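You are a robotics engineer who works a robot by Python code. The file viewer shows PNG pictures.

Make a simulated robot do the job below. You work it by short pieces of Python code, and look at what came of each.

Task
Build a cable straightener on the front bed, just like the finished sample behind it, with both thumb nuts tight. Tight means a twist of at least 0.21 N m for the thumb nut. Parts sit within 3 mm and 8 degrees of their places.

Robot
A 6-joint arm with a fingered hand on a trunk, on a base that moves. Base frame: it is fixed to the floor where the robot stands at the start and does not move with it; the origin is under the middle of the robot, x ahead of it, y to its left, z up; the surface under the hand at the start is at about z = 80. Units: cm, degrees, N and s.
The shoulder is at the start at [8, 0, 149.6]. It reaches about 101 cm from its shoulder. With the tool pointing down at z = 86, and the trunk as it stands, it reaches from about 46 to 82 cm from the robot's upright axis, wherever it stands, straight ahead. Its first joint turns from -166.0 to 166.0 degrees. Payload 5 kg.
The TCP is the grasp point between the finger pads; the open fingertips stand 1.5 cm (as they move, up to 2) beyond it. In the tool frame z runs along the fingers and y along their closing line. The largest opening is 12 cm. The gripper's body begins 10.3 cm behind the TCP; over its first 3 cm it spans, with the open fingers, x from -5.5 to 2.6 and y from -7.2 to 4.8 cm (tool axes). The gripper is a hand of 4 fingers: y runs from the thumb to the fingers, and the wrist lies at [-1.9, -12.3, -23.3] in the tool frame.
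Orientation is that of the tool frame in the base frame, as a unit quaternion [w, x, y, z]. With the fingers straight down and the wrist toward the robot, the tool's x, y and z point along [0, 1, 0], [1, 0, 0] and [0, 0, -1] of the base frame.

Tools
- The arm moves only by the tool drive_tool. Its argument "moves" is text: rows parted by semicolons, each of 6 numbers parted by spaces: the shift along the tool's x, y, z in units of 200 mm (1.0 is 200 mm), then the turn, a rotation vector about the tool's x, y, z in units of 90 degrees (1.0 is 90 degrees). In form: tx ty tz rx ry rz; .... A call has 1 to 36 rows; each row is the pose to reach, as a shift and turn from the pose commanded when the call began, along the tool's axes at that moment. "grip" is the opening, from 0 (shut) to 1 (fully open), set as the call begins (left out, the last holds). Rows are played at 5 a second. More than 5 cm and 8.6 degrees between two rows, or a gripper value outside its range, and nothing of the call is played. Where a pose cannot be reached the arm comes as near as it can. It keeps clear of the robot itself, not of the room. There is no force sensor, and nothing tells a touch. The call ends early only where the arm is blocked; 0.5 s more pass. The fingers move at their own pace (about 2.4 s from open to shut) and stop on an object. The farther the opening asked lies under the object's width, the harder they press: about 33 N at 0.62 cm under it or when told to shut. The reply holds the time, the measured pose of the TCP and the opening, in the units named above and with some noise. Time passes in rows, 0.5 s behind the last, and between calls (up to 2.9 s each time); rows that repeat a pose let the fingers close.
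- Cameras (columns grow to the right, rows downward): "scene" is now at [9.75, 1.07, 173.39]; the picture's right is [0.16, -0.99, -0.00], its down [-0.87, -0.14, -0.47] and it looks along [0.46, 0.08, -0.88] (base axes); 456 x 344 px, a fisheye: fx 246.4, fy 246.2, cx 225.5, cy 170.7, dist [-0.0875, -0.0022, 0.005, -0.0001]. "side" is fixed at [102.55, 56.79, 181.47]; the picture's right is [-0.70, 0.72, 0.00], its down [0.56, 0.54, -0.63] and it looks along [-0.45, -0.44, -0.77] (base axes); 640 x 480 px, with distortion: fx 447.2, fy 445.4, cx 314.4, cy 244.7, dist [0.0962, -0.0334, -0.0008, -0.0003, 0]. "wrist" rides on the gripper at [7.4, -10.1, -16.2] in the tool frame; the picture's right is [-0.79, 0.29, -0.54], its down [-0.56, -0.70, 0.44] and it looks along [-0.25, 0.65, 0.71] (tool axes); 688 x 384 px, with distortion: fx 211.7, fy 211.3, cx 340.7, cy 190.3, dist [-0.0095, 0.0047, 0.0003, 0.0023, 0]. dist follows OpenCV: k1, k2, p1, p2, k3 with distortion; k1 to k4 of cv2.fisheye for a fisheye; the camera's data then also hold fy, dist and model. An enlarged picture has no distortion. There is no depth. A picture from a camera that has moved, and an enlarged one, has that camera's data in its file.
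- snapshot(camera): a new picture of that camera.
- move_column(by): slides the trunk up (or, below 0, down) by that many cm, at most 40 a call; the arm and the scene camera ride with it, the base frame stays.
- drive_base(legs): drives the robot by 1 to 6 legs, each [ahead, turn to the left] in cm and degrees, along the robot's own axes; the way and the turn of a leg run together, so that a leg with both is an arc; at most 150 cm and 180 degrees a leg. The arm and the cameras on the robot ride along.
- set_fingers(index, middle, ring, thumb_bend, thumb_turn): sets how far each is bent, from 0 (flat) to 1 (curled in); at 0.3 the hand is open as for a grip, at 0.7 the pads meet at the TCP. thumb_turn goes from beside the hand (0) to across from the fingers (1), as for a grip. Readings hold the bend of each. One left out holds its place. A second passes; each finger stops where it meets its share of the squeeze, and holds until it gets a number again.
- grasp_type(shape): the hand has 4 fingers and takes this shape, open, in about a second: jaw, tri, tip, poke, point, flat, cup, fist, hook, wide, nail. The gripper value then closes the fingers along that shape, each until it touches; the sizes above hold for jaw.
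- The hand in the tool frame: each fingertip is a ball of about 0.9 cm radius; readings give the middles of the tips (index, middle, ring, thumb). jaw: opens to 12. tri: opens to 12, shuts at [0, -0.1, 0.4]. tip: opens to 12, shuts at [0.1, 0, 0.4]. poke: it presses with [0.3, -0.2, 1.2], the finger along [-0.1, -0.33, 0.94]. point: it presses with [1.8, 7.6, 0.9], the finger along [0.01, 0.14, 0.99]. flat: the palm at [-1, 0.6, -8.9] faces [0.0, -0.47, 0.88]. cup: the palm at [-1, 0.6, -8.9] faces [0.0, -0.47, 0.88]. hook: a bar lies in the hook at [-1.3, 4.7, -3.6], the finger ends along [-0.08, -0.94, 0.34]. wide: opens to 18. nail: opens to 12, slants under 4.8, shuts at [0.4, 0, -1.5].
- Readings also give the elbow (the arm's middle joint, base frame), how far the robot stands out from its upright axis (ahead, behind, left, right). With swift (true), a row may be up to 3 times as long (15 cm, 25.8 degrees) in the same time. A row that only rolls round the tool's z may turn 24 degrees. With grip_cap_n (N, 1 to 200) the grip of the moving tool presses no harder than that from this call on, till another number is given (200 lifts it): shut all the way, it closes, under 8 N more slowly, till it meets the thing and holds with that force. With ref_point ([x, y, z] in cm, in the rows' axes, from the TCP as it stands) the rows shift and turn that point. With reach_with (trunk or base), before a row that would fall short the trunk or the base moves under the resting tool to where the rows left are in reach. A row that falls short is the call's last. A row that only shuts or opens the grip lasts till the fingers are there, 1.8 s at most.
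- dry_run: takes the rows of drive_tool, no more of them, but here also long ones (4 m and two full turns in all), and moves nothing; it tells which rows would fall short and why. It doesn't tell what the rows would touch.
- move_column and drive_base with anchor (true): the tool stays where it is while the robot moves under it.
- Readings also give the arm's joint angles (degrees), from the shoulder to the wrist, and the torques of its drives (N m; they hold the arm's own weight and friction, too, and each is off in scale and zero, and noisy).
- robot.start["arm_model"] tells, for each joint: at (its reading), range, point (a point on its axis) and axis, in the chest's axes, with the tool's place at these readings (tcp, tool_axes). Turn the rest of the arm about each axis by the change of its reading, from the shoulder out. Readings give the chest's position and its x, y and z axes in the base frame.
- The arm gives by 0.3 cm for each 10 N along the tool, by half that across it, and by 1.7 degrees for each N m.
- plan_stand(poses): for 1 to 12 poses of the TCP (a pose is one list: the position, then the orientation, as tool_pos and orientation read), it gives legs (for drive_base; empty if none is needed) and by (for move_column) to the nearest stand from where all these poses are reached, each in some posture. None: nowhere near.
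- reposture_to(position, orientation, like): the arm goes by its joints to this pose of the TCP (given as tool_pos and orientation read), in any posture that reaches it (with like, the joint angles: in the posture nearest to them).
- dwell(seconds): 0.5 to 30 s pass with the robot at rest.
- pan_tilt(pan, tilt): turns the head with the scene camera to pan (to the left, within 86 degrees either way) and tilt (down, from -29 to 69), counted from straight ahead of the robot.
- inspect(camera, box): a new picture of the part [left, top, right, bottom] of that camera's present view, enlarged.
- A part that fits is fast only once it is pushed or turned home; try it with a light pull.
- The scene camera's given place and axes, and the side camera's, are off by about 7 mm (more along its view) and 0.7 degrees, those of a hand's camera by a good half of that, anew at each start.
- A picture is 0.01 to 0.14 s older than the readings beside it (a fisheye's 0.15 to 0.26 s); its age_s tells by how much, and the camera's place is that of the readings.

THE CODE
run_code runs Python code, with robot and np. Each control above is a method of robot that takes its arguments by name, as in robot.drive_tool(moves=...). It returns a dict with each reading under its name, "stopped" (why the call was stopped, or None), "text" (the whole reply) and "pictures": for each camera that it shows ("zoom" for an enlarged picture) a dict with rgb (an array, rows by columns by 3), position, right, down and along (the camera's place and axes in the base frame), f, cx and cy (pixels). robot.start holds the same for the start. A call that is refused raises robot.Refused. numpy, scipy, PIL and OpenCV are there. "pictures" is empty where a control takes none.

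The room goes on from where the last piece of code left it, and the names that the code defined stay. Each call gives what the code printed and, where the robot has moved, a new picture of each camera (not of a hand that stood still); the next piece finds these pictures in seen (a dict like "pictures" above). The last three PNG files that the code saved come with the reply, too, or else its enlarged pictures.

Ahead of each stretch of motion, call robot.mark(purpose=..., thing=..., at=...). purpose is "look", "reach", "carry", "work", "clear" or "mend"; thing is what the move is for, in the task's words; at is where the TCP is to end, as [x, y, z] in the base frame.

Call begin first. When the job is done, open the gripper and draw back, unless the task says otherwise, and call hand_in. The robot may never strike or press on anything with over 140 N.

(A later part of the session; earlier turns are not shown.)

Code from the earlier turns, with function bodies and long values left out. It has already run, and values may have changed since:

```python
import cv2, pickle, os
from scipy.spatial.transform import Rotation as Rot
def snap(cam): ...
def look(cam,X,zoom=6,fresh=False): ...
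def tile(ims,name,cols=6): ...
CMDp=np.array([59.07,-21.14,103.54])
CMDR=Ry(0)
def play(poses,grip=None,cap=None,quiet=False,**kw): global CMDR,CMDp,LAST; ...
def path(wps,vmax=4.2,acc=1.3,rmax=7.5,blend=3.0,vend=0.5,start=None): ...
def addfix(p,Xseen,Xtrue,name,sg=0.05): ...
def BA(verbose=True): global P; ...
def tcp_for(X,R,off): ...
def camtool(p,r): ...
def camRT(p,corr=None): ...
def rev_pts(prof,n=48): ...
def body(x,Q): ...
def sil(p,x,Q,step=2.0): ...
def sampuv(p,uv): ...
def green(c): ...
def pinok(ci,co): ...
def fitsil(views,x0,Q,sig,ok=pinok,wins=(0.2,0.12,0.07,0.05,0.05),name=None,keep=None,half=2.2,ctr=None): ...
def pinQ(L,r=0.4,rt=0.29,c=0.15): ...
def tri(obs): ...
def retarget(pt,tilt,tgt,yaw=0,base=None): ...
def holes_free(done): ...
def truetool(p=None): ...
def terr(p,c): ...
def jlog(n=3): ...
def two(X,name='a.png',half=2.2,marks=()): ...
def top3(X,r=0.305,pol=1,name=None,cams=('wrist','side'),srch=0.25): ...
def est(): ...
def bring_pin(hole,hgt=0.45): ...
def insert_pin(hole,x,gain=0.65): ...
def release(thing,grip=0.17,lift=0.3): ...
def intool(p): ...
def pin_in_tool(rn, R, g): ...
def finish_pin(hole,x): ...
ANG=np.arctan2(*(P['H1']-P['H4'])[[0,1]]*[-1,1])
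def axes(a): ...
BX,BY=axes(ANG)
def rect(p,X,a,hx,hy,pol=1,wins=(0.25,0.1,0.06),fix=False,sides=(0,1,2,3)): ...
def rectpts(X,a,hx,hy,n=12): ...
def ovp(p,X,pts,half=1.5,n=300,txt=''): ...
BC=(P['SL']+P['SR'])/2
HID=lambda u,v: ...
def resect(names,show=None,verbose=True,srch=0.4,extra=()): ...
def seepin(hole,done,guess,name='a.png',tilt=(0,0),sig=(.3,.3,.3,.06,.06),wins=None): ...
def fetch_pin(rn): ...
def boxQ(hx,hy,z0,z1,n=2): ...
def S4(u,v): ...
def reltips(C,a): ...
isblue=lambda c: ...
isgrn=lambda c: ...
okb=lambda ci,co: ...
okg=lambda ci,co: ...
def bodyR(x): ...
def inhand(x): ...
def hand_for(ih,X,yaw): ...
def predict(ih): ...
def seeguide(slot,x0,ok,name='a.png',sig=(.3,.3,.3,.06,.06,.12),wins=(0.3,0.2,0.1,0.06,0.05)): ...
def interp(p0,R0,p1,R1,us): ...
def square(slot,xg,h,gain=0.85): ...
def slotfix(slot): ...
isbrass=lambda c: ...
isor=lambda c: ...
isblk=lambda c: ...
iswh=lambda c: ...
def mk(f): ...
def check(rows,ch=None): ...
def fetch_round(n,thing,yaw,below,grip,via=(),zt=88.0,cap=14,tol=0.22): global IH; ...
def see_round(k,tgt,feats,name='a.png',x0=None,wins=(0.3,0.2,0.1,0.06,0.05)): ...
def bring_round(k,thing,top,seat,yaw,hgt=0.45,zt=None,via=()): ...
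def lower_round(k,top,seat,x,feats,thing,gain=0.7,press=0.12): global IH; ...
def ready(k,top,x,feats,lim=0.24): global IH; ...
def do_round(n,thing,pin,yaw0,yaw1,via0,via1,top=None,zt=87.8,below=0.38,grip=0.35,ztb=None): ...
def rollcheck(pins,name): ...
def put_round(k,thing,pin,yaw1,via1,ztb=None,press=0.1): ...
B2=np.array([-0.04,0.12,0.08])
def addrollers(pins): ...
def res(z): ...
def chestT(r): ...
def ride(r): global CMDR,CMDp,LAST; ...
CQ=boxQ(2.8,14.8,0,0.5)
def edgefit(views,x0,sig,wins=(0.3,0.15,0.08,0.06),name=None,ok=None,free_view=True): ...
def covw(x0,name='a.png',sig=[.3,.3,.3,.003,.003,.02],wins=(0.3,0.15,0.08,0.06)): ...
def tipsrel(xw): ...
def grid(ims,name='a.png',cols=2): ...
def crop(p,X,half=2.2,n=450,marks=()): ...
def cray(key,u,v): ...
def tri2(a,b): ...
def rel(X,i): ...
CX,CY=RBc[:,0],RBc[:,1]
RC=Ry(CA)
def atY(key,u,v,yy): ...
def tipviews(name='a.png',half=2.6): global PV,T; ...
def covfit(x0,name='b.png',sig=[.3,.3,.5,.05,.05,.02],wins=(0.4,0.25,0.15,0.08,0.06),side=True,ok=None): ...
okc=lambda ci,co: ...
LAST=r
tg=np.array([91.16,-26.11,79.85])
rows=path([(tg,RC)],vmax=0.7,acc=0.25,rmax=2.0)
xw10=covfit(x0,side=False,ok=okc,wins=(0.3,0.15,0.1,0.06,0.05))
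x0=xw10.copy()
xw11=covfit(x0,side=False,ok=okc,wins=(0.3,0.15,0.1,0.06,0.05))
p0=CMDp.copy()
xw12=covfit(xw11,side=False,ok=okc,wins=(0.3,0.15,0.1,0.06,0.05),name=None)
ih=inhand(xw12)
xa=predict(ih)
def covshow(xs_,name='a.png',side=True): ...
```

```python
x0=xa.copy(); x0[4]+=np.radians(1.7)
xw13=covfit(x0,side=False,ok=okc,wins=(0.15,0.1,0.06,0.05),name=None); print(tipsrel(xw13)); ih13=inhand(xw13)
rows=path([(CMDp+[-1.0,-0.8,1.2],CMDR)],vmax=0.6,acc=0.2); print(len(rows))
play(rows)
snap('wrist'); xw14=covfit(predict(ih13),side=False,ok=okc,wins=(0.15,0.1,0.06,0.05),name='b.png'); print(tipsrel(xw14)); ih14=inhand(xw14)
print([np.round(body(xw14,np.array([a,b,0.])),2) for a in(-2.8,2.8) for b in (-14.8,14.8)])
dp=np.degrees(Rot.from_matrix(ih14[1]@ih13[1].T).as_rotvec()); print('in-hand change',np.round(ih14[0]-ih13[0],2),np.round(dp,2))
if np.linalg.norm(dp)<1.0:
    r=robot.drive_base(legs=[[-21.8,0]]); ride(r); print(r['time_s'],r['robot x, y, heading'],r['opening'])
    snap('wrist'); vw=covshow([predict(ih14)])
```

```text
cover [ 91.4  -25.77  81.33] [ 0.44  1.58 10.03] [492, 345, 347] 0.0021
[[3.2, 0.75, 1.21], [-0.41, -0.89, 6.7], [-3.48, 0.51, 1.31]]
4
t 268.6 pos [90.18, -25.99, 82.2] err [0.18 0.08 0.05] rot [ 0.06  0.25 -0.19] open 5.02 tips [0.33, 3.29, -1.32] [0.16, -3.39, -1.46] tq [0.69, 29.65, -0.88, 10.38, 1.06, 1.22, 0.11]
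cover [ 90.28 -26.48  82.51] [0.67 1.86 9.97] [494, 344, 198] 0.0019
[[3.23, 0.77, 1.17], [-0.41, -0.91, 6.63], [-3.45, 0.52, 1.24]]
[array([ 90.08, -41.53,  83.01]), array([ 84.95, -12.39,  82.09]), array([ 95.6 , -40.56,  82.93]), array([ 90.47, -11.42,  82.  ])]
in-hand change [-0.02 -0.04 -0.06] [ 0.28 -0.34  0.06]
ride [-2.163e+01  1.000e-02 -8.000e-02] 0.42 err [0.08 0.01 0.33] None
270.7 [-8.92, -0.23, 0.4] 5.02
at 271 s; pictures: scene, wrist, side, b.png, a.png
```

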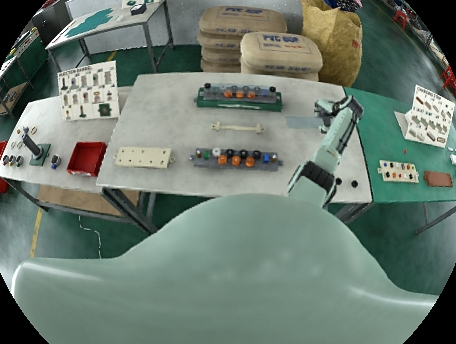

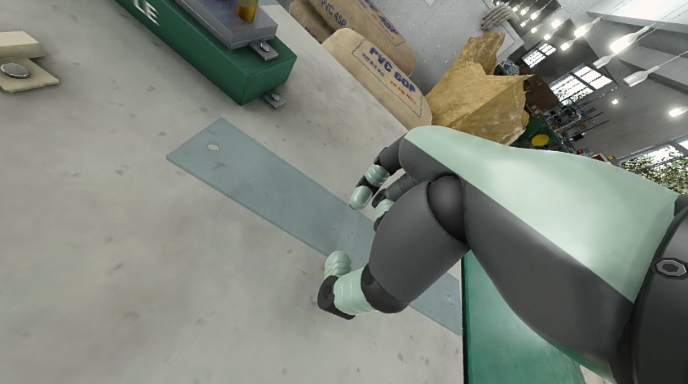

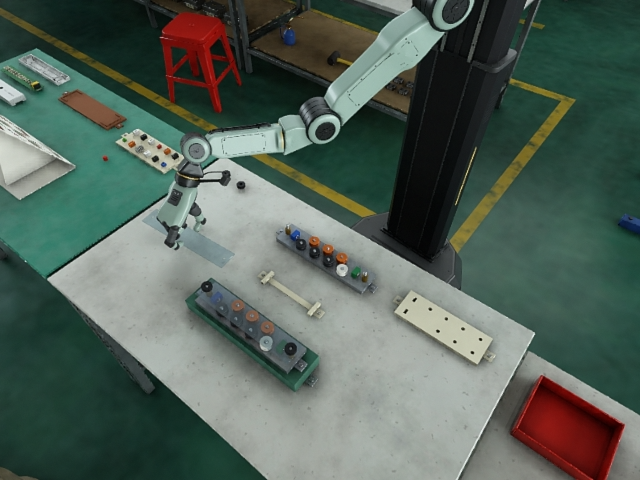

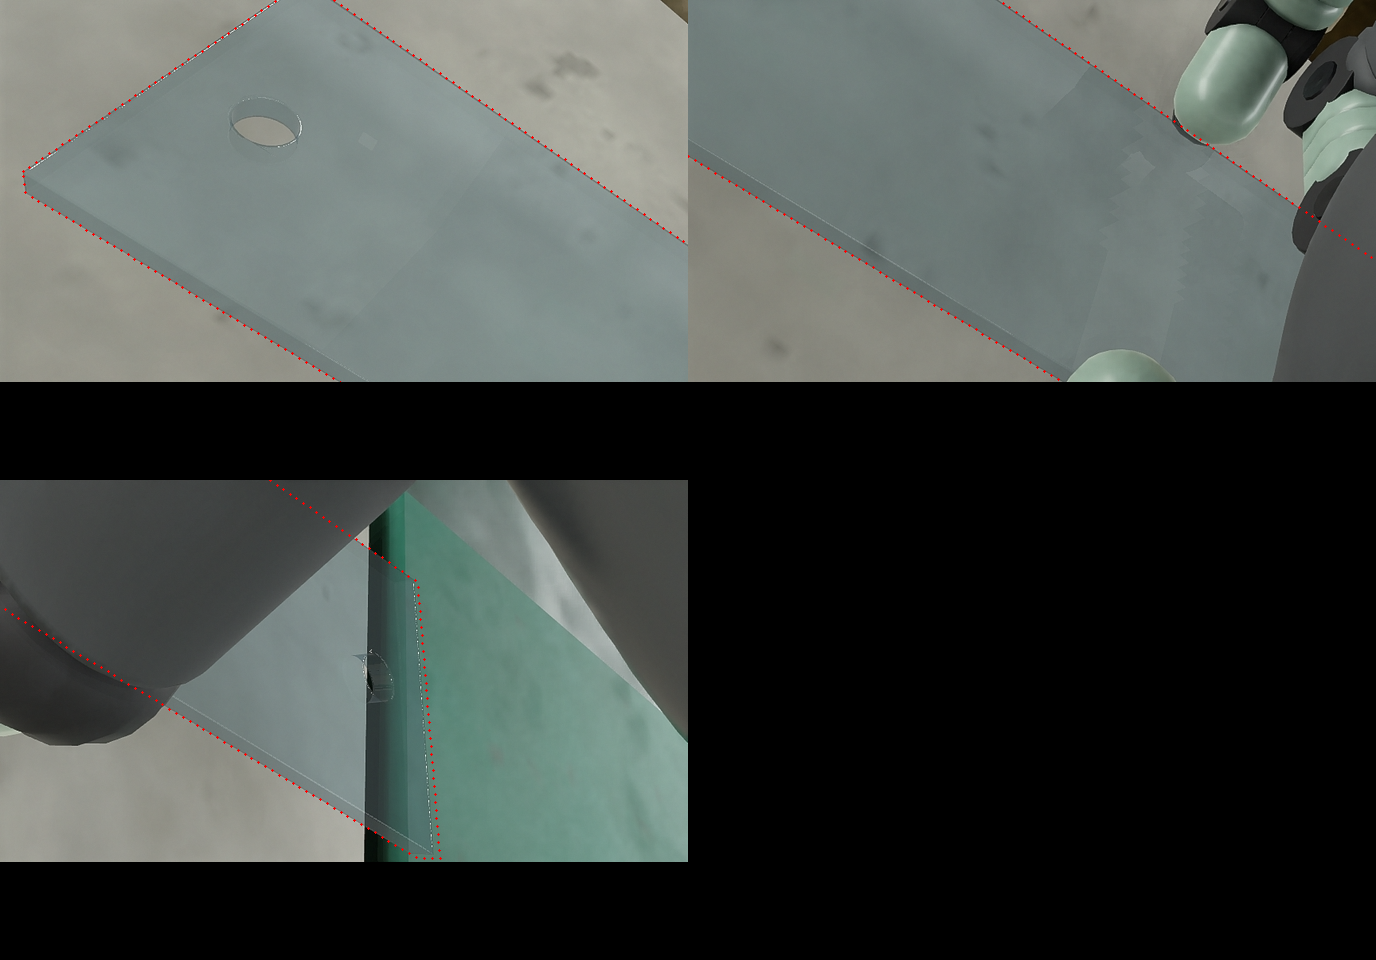

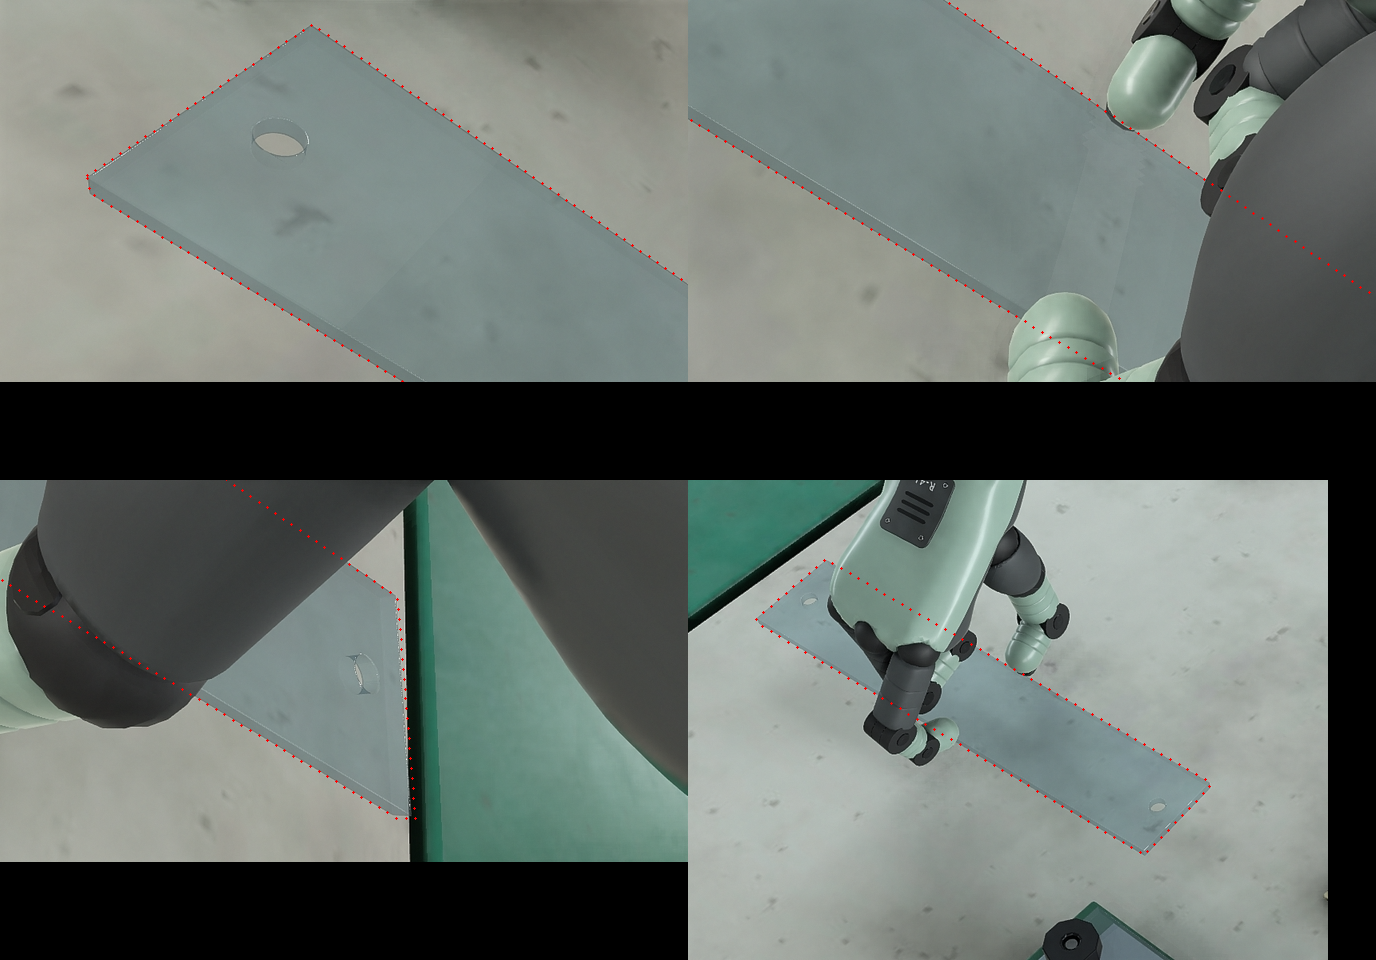

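```python
print(P['studL'],P['studR'],BC,ANG,np.linalg.norm(P['studL']-P['studR']))
SC=(P['studL']+P['studR'])/2; dS=P['studL']-P['studR']; SA=np.arctan2(-dS[0],dS[1]); print(SC,np.degrees(SA))
tb,Rb=hand_for(ih13,[SC[0],SC[1],86.1],SA); tb=tb-B2
robot.mark(purpose='carry',thing='cover',at=(tb-[0,0,2.4]).round(2).tolist())
mid=CMDp*0.55+tb*0.45; mid[2]=tb[2]+0.6
Rm=Rot.from_rotvec(Rot.from_matrix(Rb@CMDR.T).as_rotvec()*0.45).as_matrix()@CMDR
late=CMDp*0.12+tb*0.88; late[2]=tb[2]+0.6
rows=path([(mid,Rm),(late,Rb),(tb,Rb)],vmax=3.0,acc=0.45); print(len(rows),check(rows)); print(np.round([r[0] for r in rows],1).tolist())
play(rows+[rows[-1]])
ob=resect(['studL','studR','bearL','bearR','restL','restR','pearR','rearR'],show='c.png')
vw=covshow([predict(ih13)])
```

```text
[45.09298675 19.58398915 85.29798909] [47.66172877 -7.07252909 85.29798909] [46.37735776  6.25573003 81.64798909] 0.09606786569845653 26.78
[46.37735776  6.25573003 85.29798909] 5.50428325135118
18 (np.float64(0.0), array([ -4.,   2.,  56.,   2., -90., -41.]), array([ 27.,  42., 124.,  23., -69.,  -0.]))
[[68.2, -24.9, 82.2], [67.5, -24.0, 82.5], [66.6, -22.7, 82.9], [65.5, -21.1, 83.4], [64.1, -19.1, 84.0], [62.5, -16.8, 84.7], [60.9, -14.5, 85.4], [59.3, -12.1, 86.1], [57.6, -9.7, 86.4], [55.9, -7.2, 86.5], [54.2, -4.8, 86.5], [52.5, -2.4, 86.5], [50.8, 0.0, 86.5], [49.4, 2.1, 86.4], [48.3, 3.7, 86.3], [47.4, 5.0, 86.1], [46.7, 6.0, 86.0], [46.3, 6.5, 85.9]]
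t 274.8 pos [46.58, 6.55, 86.33] err [0.28 0.   0.45] rot [-0.17  0.15 -0.11] open 5.05 tips [0.23, 3.34, -1.3] [0.16, -3.39, -1.46] tq [1.03, 12.72, -0.78, 9.76, 0.36, 1.62, 0.06]
resect ['studL', 'studR', 'bearL', 'restL', 'rearR'] [ 0.082  0.15   0.172 -0.005  0.023  0.015] rms 0.62
at 275 s; pictures: scene, wrist, side, c.png, a.png
```

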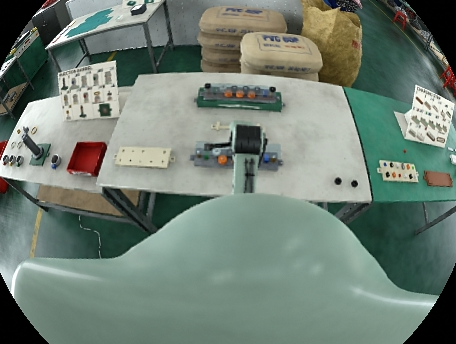

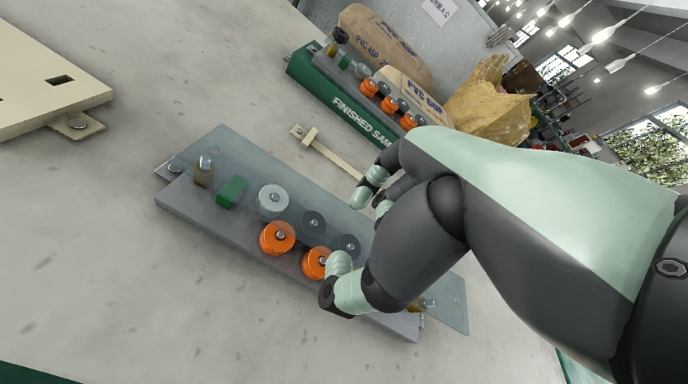

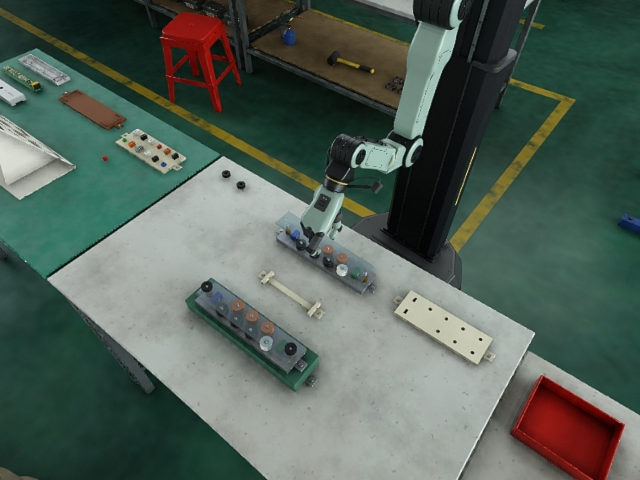

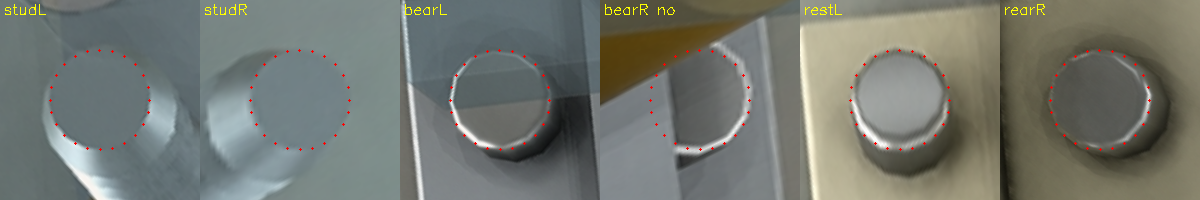

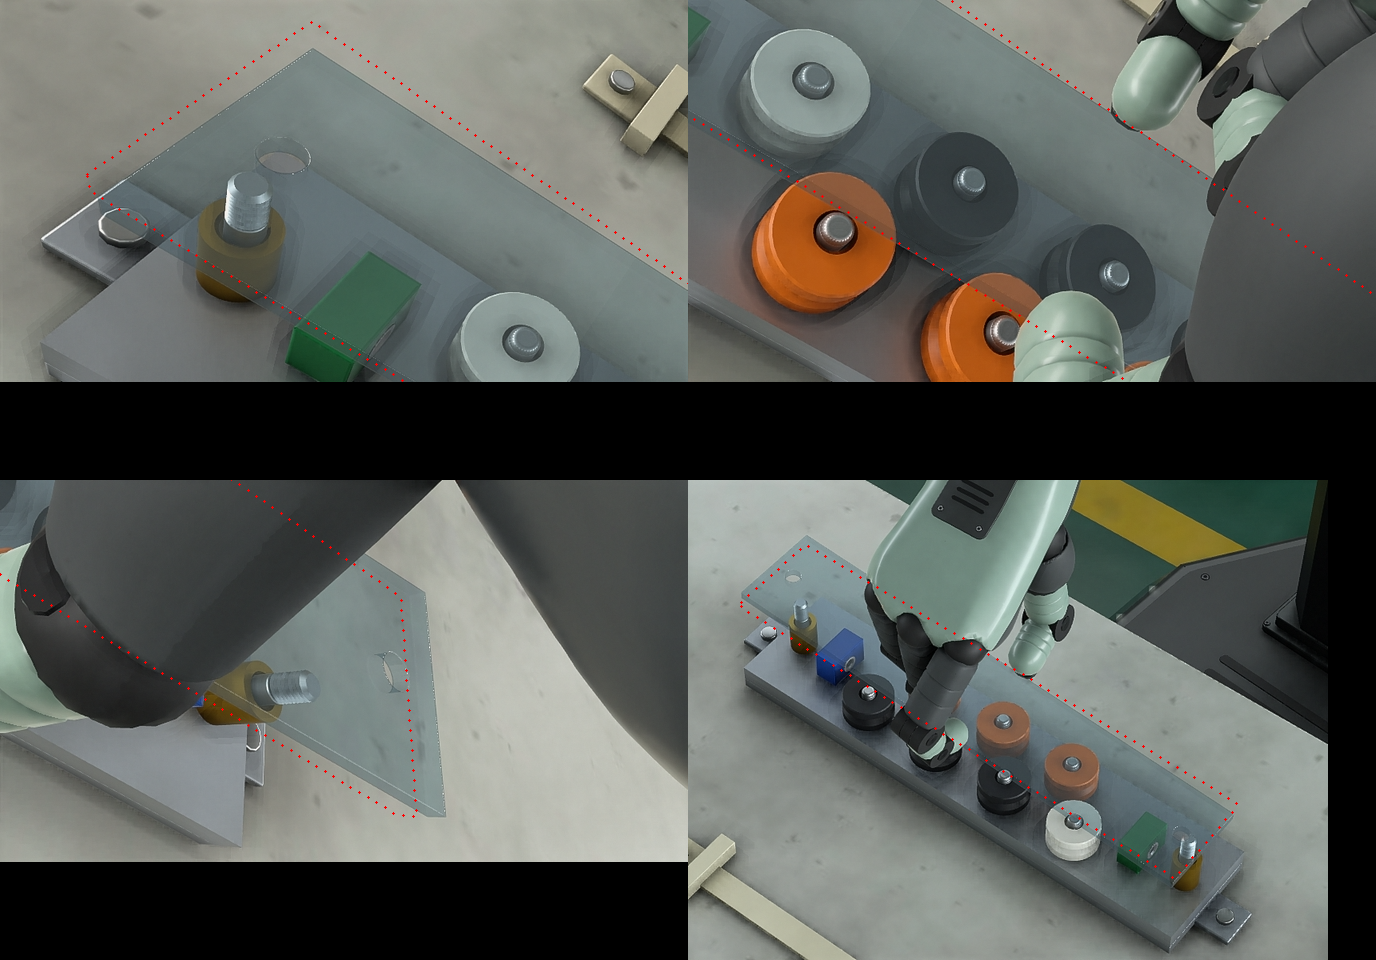

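```python
x0=predict(ih13); x0[4]+=np.radians(2.9)
okc=lambda ci,co:(np.abs(ci-co).sum(-1)>12)
xc=covfit(x0,side=True,ok=okc,wins=(0.15,0.1,0.06,0.05),name='b.png'); print(tipsrel(xc))
def holes(x): return [body(x,np.array([0,s*13.39,0.])) for s in (1,-1)]
def holeview(x,name='a.png'):
    ims=[]
    a=np.radians(np.arange(0,360,20)); C=np.stack([np.cos(a),np.sin(a),0*a],1)
    for s,n in ((1,'studL'),(-1,'studR')):
        for cam in ('wrist','side'):
            H=body(x,np.array([0,s*13.39,0.25])); p=look(cam,(H+P[n])/2,6)
            im,M=crop(p,(H+P[n])/2,1.6,450,[body(x,C*0.5+[0,s*13.39,0.5]),P[n]+C*0.3]); ims.append(im)
    tile(ims,name,2)
    for h,n in zip(holes(x),('studL','studR')): print(n,np.round(h-P[n],2))
holeview(xc)
```

```text
cover [46.76  6.01 86.42] [0.35 3.29 5.02] [497, 358, 351, 877] 0.0056
[[3.2, 0.62, 1.25], [-0.49, -1.35, 6.85], [-3.53, 0.45, 1.32]]
studL [ 0.49 -0.25  0.35]
studR [ 0.27 -0.23  1.88]
at 275 s; pictures: b.png, a.png
```

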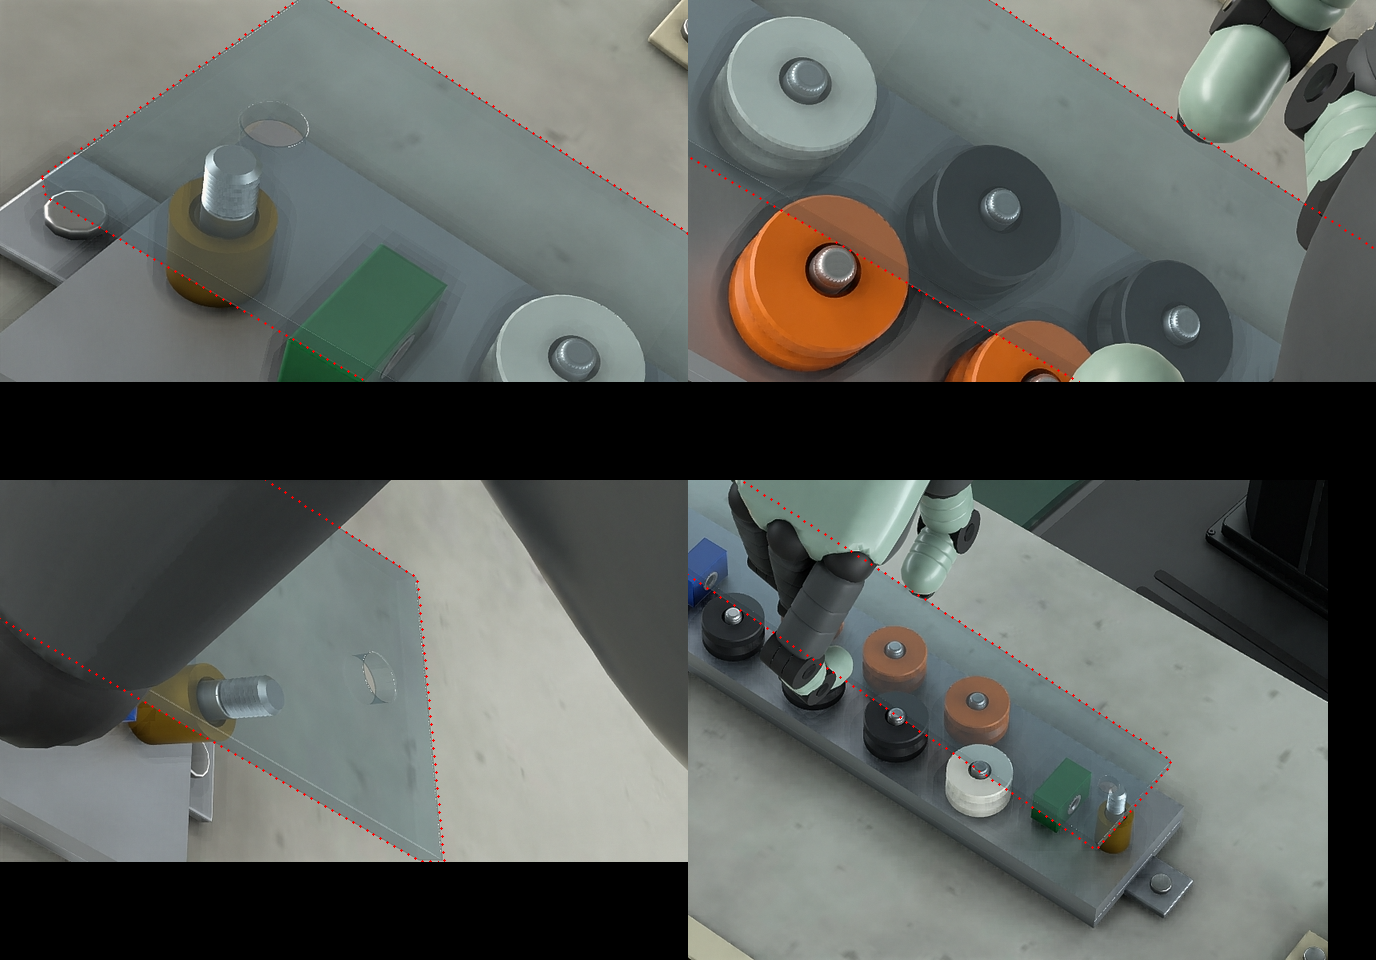

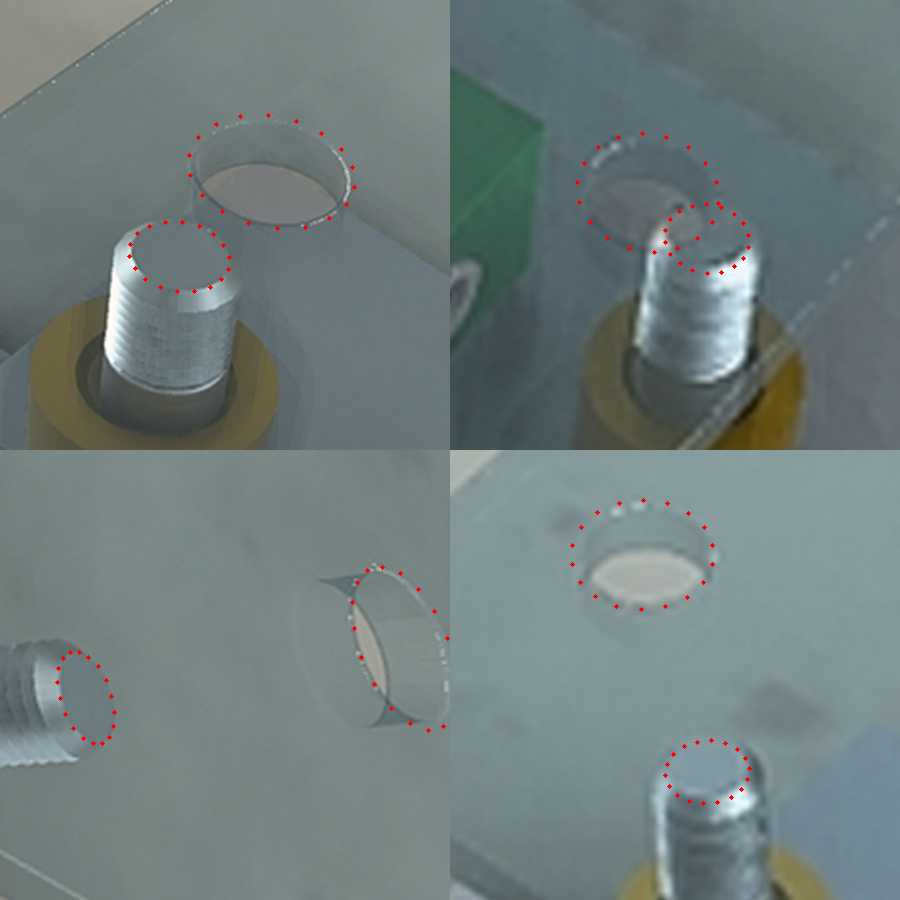

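```python
def covmeas(x0,name='a.png',side=True):
    resect(['studL','studR','bearL','restL','restR','rearR'])
    x=covfit(x0,side=side,ok=okc,wins=(0.2,0.12,0.08,0.05),name=None); print(tipsrel(x)); holeview(x,name); return x
def covalign(x,dz=0,g=0.8):
    hL,hR=holes(x); eL=P['studL']-hL; eR=P['studR']-hR; e=(eL+eR)/2; e[2]=0
    yaw=-((eL-eR)@BX)/26.78
    t_,R_=truetool(); off=t_-CMDp
    return retarget(x[:3]-off,[0,0],x[:3]-off+g*e+[0,0,dz],yaw*(0.5+0.5*g))
ihc=inhand(xc)
tg,Rg=covalign(xc,0.0,0.85)
rows=path([(tg,Rg)],vmax=0.25,acc=0.15); print(len(rows),tg-CMDp)
play(rows+[rows[-1]])
snap('wrist'); xc=covmeas(predict(ihc))
```

```text
2 [-0.32619707  0.20344875  0.        ]
t 275.6 pos [46.16, 6.75, 86.14] err [ 0.19 -0.    0.26] rot [-0.1   0.23  0.03] open 5.05 tips [0.23, 3.34, -1.3] [0.16, -3.39, -1.46] tq [0.43, 12.33, -0.89, 9.77, 0.22, 1.66, 0.23]
resect ['studL', 'studR', 'bearL', 'restL', 'rearR'] [ 0.048  0.005 -0.03   0.031  0.011  0.02 ] rms 0.66
cover [46.43  6.24 86.39] [0.34 3.28 5.66] [492, 366, 353, 898] 0.0052
[[3.21, 0.63, 1.25], [-0.48, -1.35, 6.85], [-3.52, 0.46, 1.32]]
studL [ 0.01 -0.04  0.33]
studR [0.09 0.01 1.85]
at 276 s; pictures: scene, wrist, side, a.png
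```

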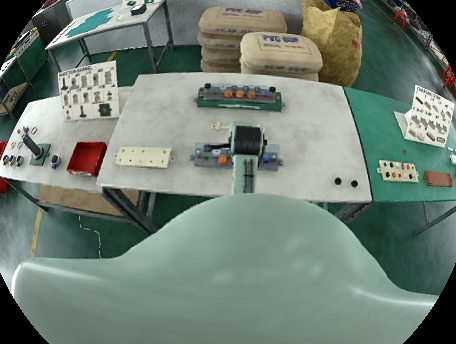

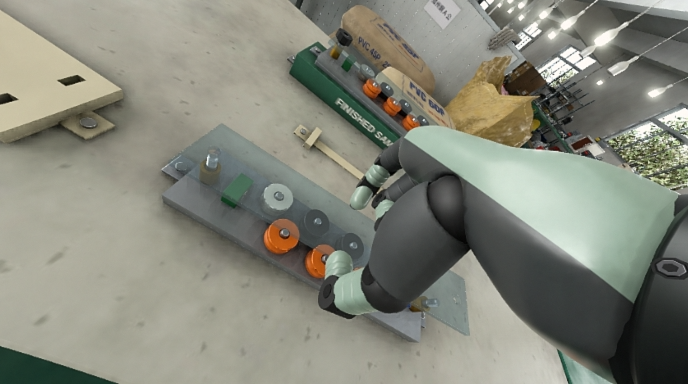

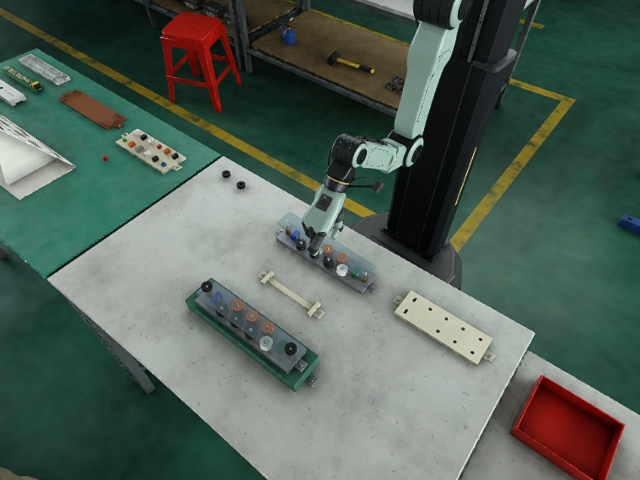

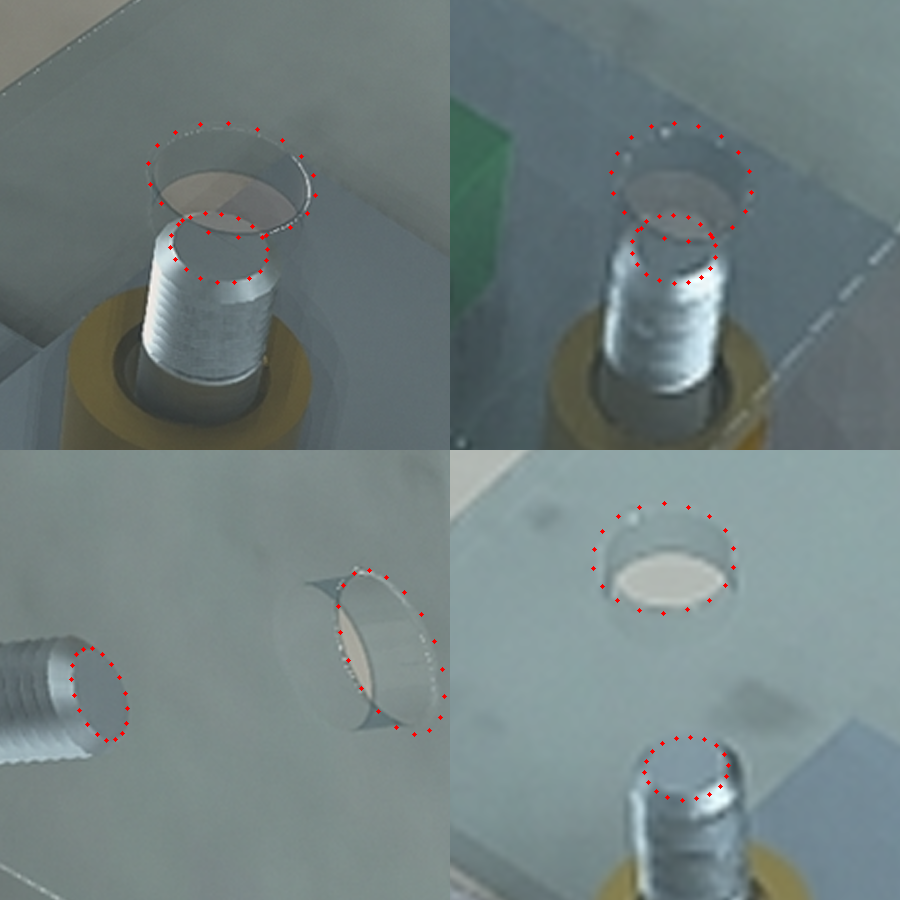

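```python
ihc=inhand(xc)
tg,Rg=covalign(xc,-1.5,0.6)
p0=CMDp.copy(); d=tg-p0
rows=[(p0+[d[0],d[1],0]+np.array([0,0,d[2]*w]),Rg) for w in (0.08,0.22,0.42,0.65,0.87,1.0,1.0)]
play(rows)
snap('wrist'); xc=covmeas(predict(ihc))
```

```text
t 277.1 pos [46.18, 6.71, 84.68] err [ 0.23 -0.05  0.3 ] rot [-0.18  0.31  0.17] open 5.05 tips [0.23, 3.34, -1.3] [0.16, -3.39, -1.46] tq [0.8, 11.79, -1.15, 10.58, 0.2, 1.72, 0.15]
resect ['studL', 'studR', 'bearL', 'restL', 'rearR'] [-0.005 -0.022  0.033  0.05   0.003  0.061] rms 0.73
cover [46.45  6.18 84.9 ] [0.38 2.74 5.69] [479, 354, 354, 858] 0.0056
[[3.21, 0.64, 1.24], [-0.48, -1.28, 6.86], [-3.52, 0.48, 1.33]]
studL [ 0.03 -0.09 -1.03]
studR [ 0.12 -0.05  0.24]
at 277 s; pictures: scene, wrist, side, a.png
```

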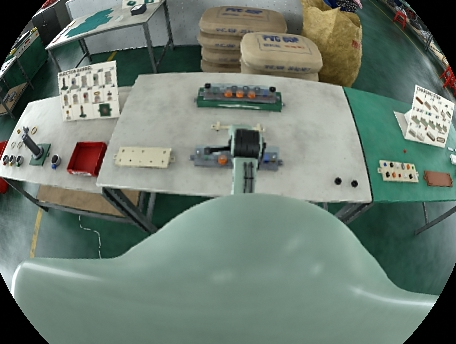

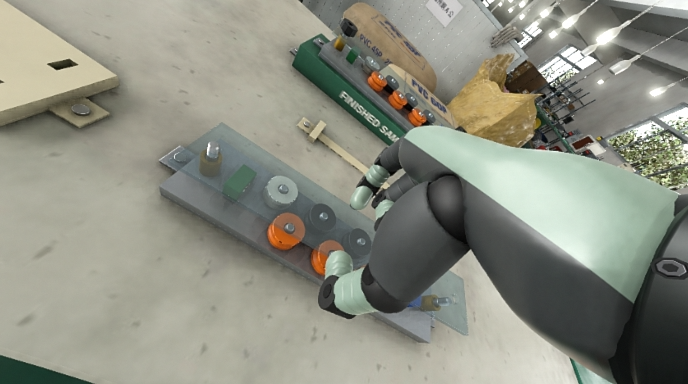

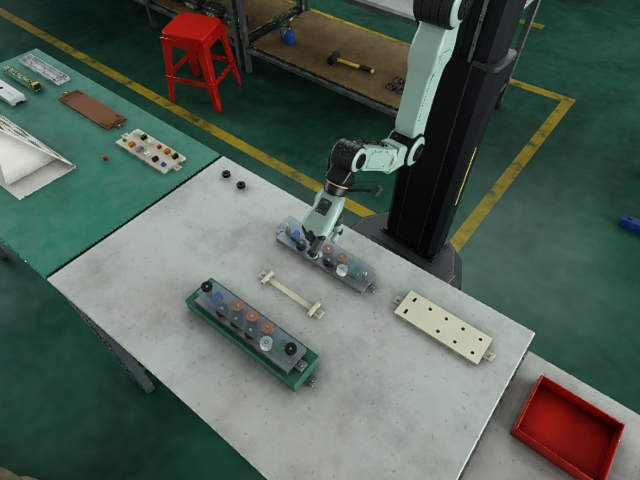

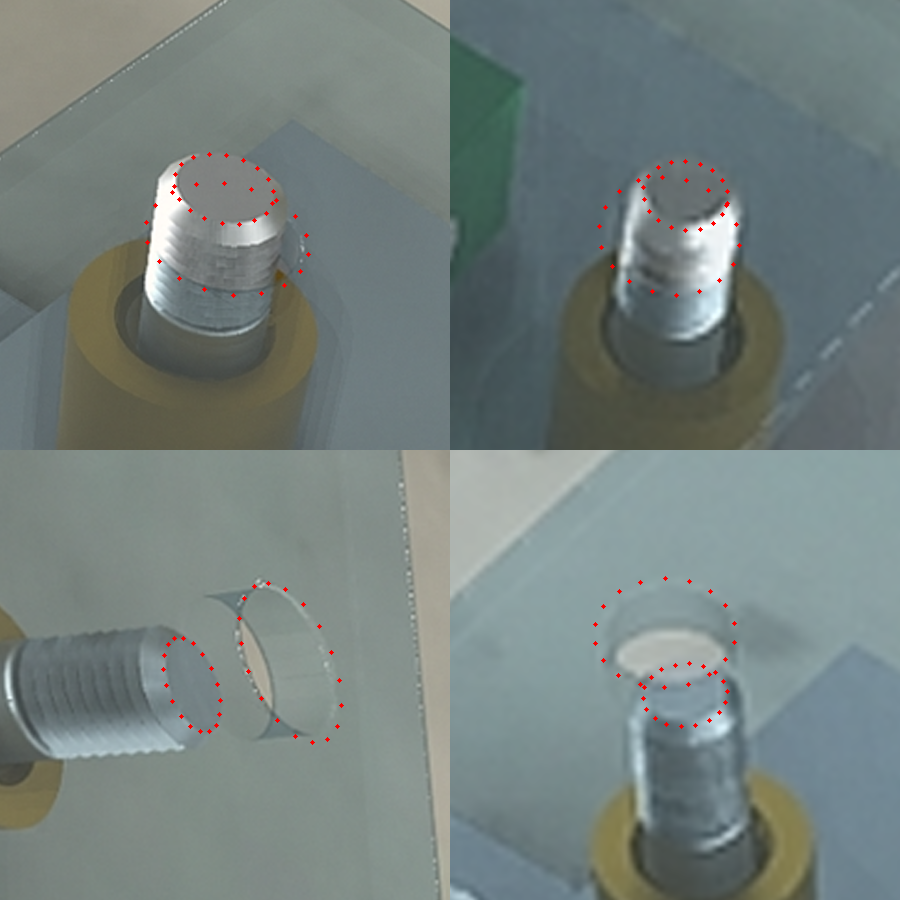

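```python
ihc=inhand(xc)
tg,Rg=covalign(xc,-0.6,1.0)
p0=CMDp.copy(); d=tg-p0; print(d)
rows=[(p0+[d[0],d[1],0]+np.array([0,0,d[2]*w]),Rg) for w in (0.0,0.15,0.45,0.8,1.0)]
play(rows)
snap('wrist'); xc=covmeas(predict(ihc))
```

```text
[-0.07162956  0.0742334  -0.6       ]
t 278.3 pos [46.11, 6.71, 84.26] err [ 0.24 -0.12  0.48] rot [-0.18  0.31  0.37] open 5.05 tips [0.23, 3.34, -1.3] [0.16, -3.39, -1.46] tq [0.03, 11.8, -0.27, 10.72, 0.53, 1.62, 0.22]
resect ['studL', 'bearL', 'restL', 'rearR'] [ 0.077  0.062  0.027  0.014  0.014 -0.001] rms 0.72
cover [46.35  6.23 84.4 ] [0.18 2.95 5.54] [479, 367, 349, 861] 0.0041
[[3.18, 0.63, 1.28], [-0.48, -1.31, 6.91], [-3.55, 0.45, 1.39]]
studL [-0.03 -0.05 -1.58]
studR [-0.02 -0.01 -0.21]
at 278 s; pictures: scene, wrist, side, a.png
```

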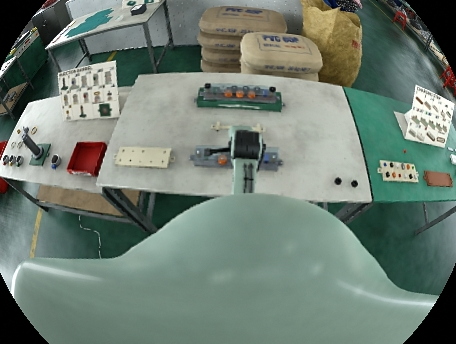

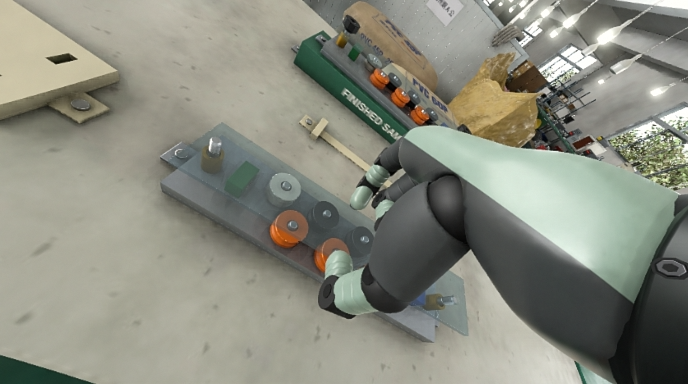

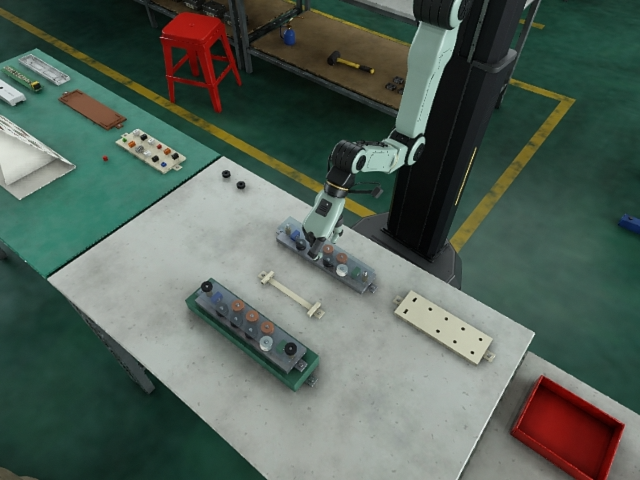

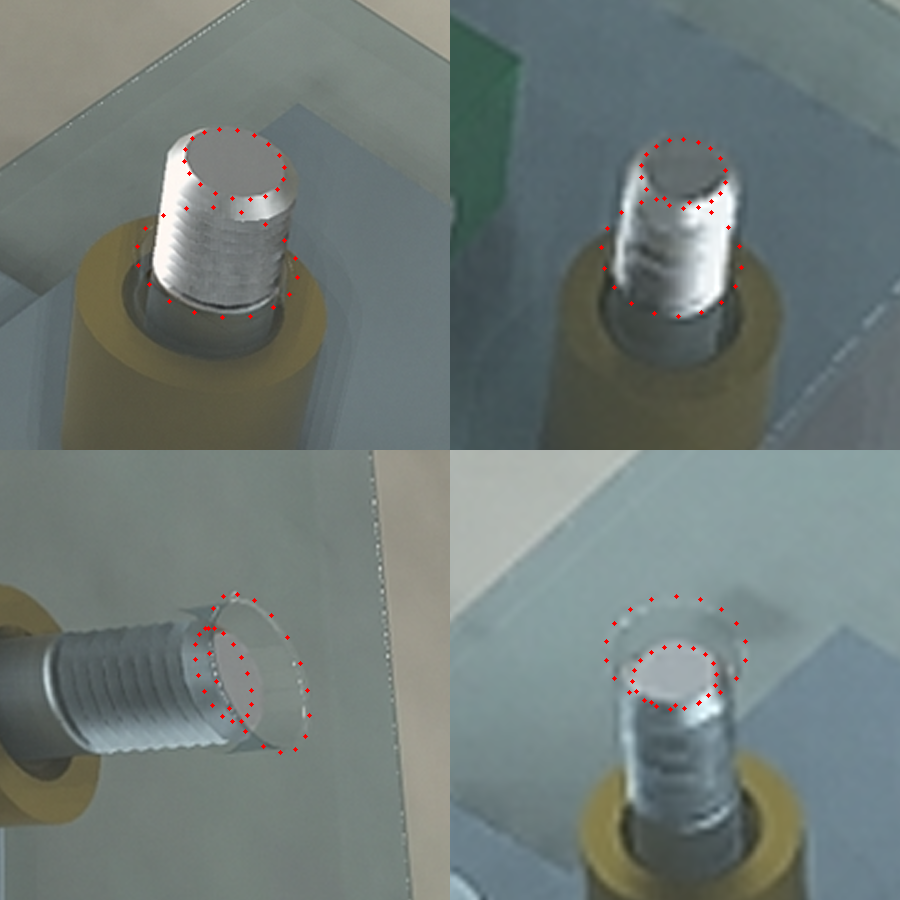

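```python
p0=CMDp.copy()
rows=[(p0+np.array([0.01,0.02,-0.74])*w,CMDR) for w in (0.15,0.4,0.65,0.88,1.0)]
play(rows)
x0=xc.copy(); x0[2]=83.72; x0[4]=0.002
snap('wrist'); xc=covmeas(x0)
```

```text
t 279.3 pos [46.25, 6.71, 83.78] err [ 0.37 -0.14  0.74] rot [-0.09  0.23  0.37] open 5.04 tips [0.23, 3.34, -1.3] [0.16, -3.39, -1.46] tq [1.61, 8.93, -0.88, 7.27, 0.12, 1.19, 0.03]
resect ['bearL', 'restL', 'rearR'] [-0.031  0.033 -0.048  0.009 -0.016 -0.004] rms 0.79
cover [46.4   6.28 83.9 ] [0.04 1.05 5.74] [485, 367, 350, 837] 0.0039
[[3.2, 0.67, 1.23], [-0.47, -1.07, 6.92], [-3.53, 0.53, 1.35]]
studL [-0.03  0.02 -1.64]
studR [ 0.08  0.04 -1.15]
at 279 s; pictures: scene, wrist, side, a.png
```

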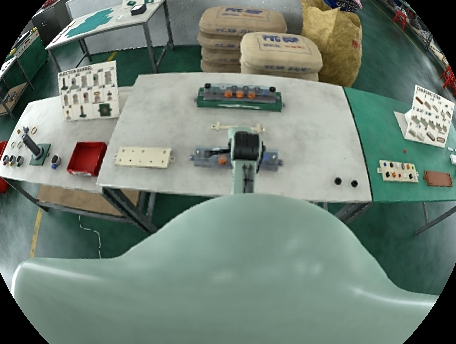

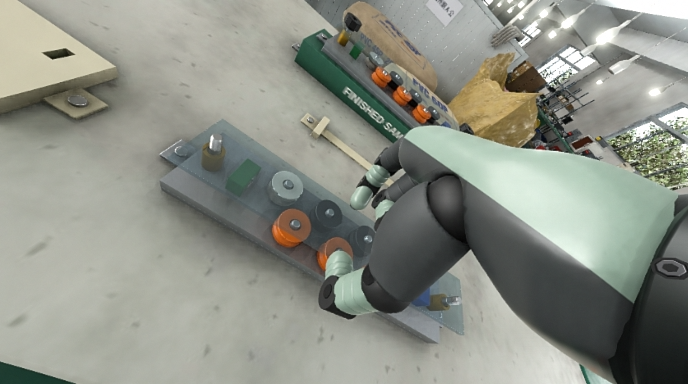

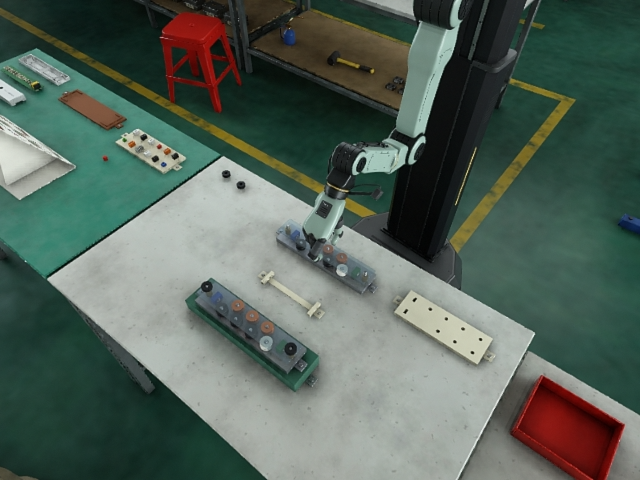

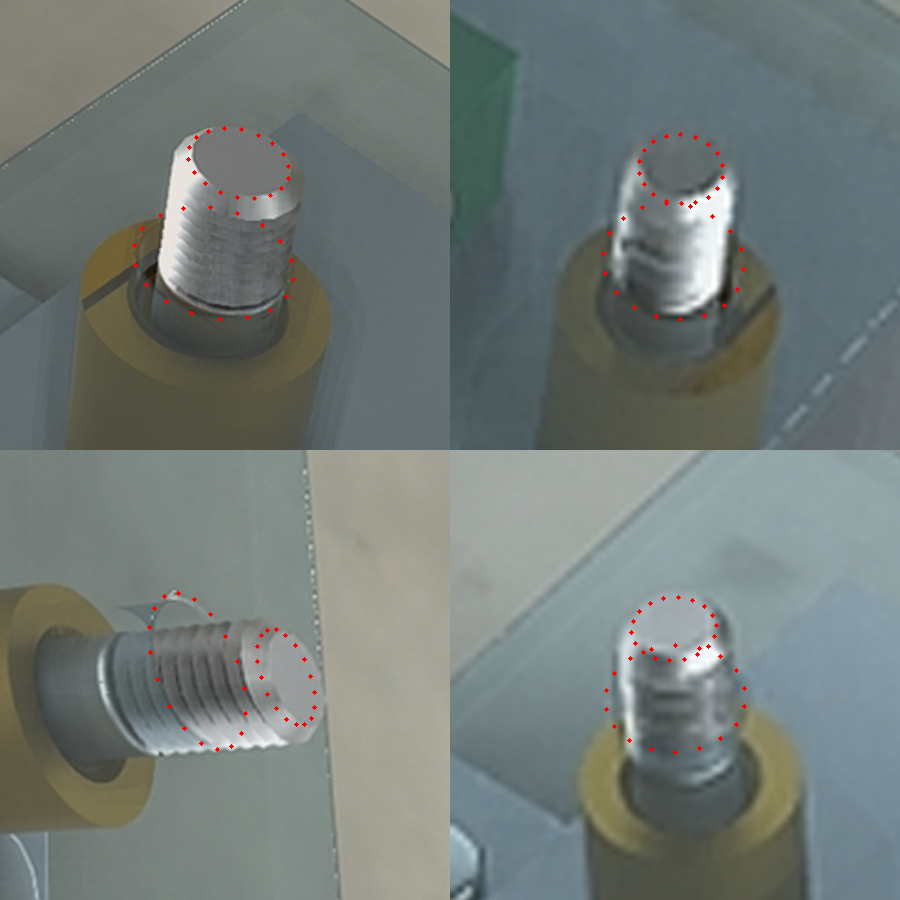

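```python
p0=CMDp.copy(); Rg=Rot.from_euler('z',-0.2,degrees=True).as_matrix()@CMDR
sh=np.array([-0.08,-0.02,0])
rows=[(p0+[0,0,0.3],CMDR),(p0+sh+[0,0,0.33],Rg),(p0+sh+[0,0,0.25],Rg),(p0+sh+[0,0,0.08],Rg)]
play(rows)
snap('wrist'); xc=covmeas(xc)
```

```text
t 280.3 pos [46.02, 6.82, 83.44] err [ 0.22 -0.01  0.32] rot [-0.09  0.08 -0.16] open 5.05 tips [0.23, 3.34, -1.3] [0.16, -3.39, -1.46] tq [0.38, 11.9, -1.1, 9.64, 0.59, 1.71, 0.15]
resect ['bearL', 'restL', 'rearR'] [-0.015  0.057 -0.001 -0.005 -0.011  0.003] rms 0.81
cover [46.33  6.28 83.76] [0.08 0.44 5.58] [494, 353, 322, 850] 0.0039
[[3.19, 0.68, 1.23], [-0.49, -0.98, 6.94], [-3.54, 0.58, 1.35]]
studL [-0.06  0.02 -1.64]
studR [-0.03  0.02 -1.43]
at 280 s; pictures: scene, wrist, side, a.png
```

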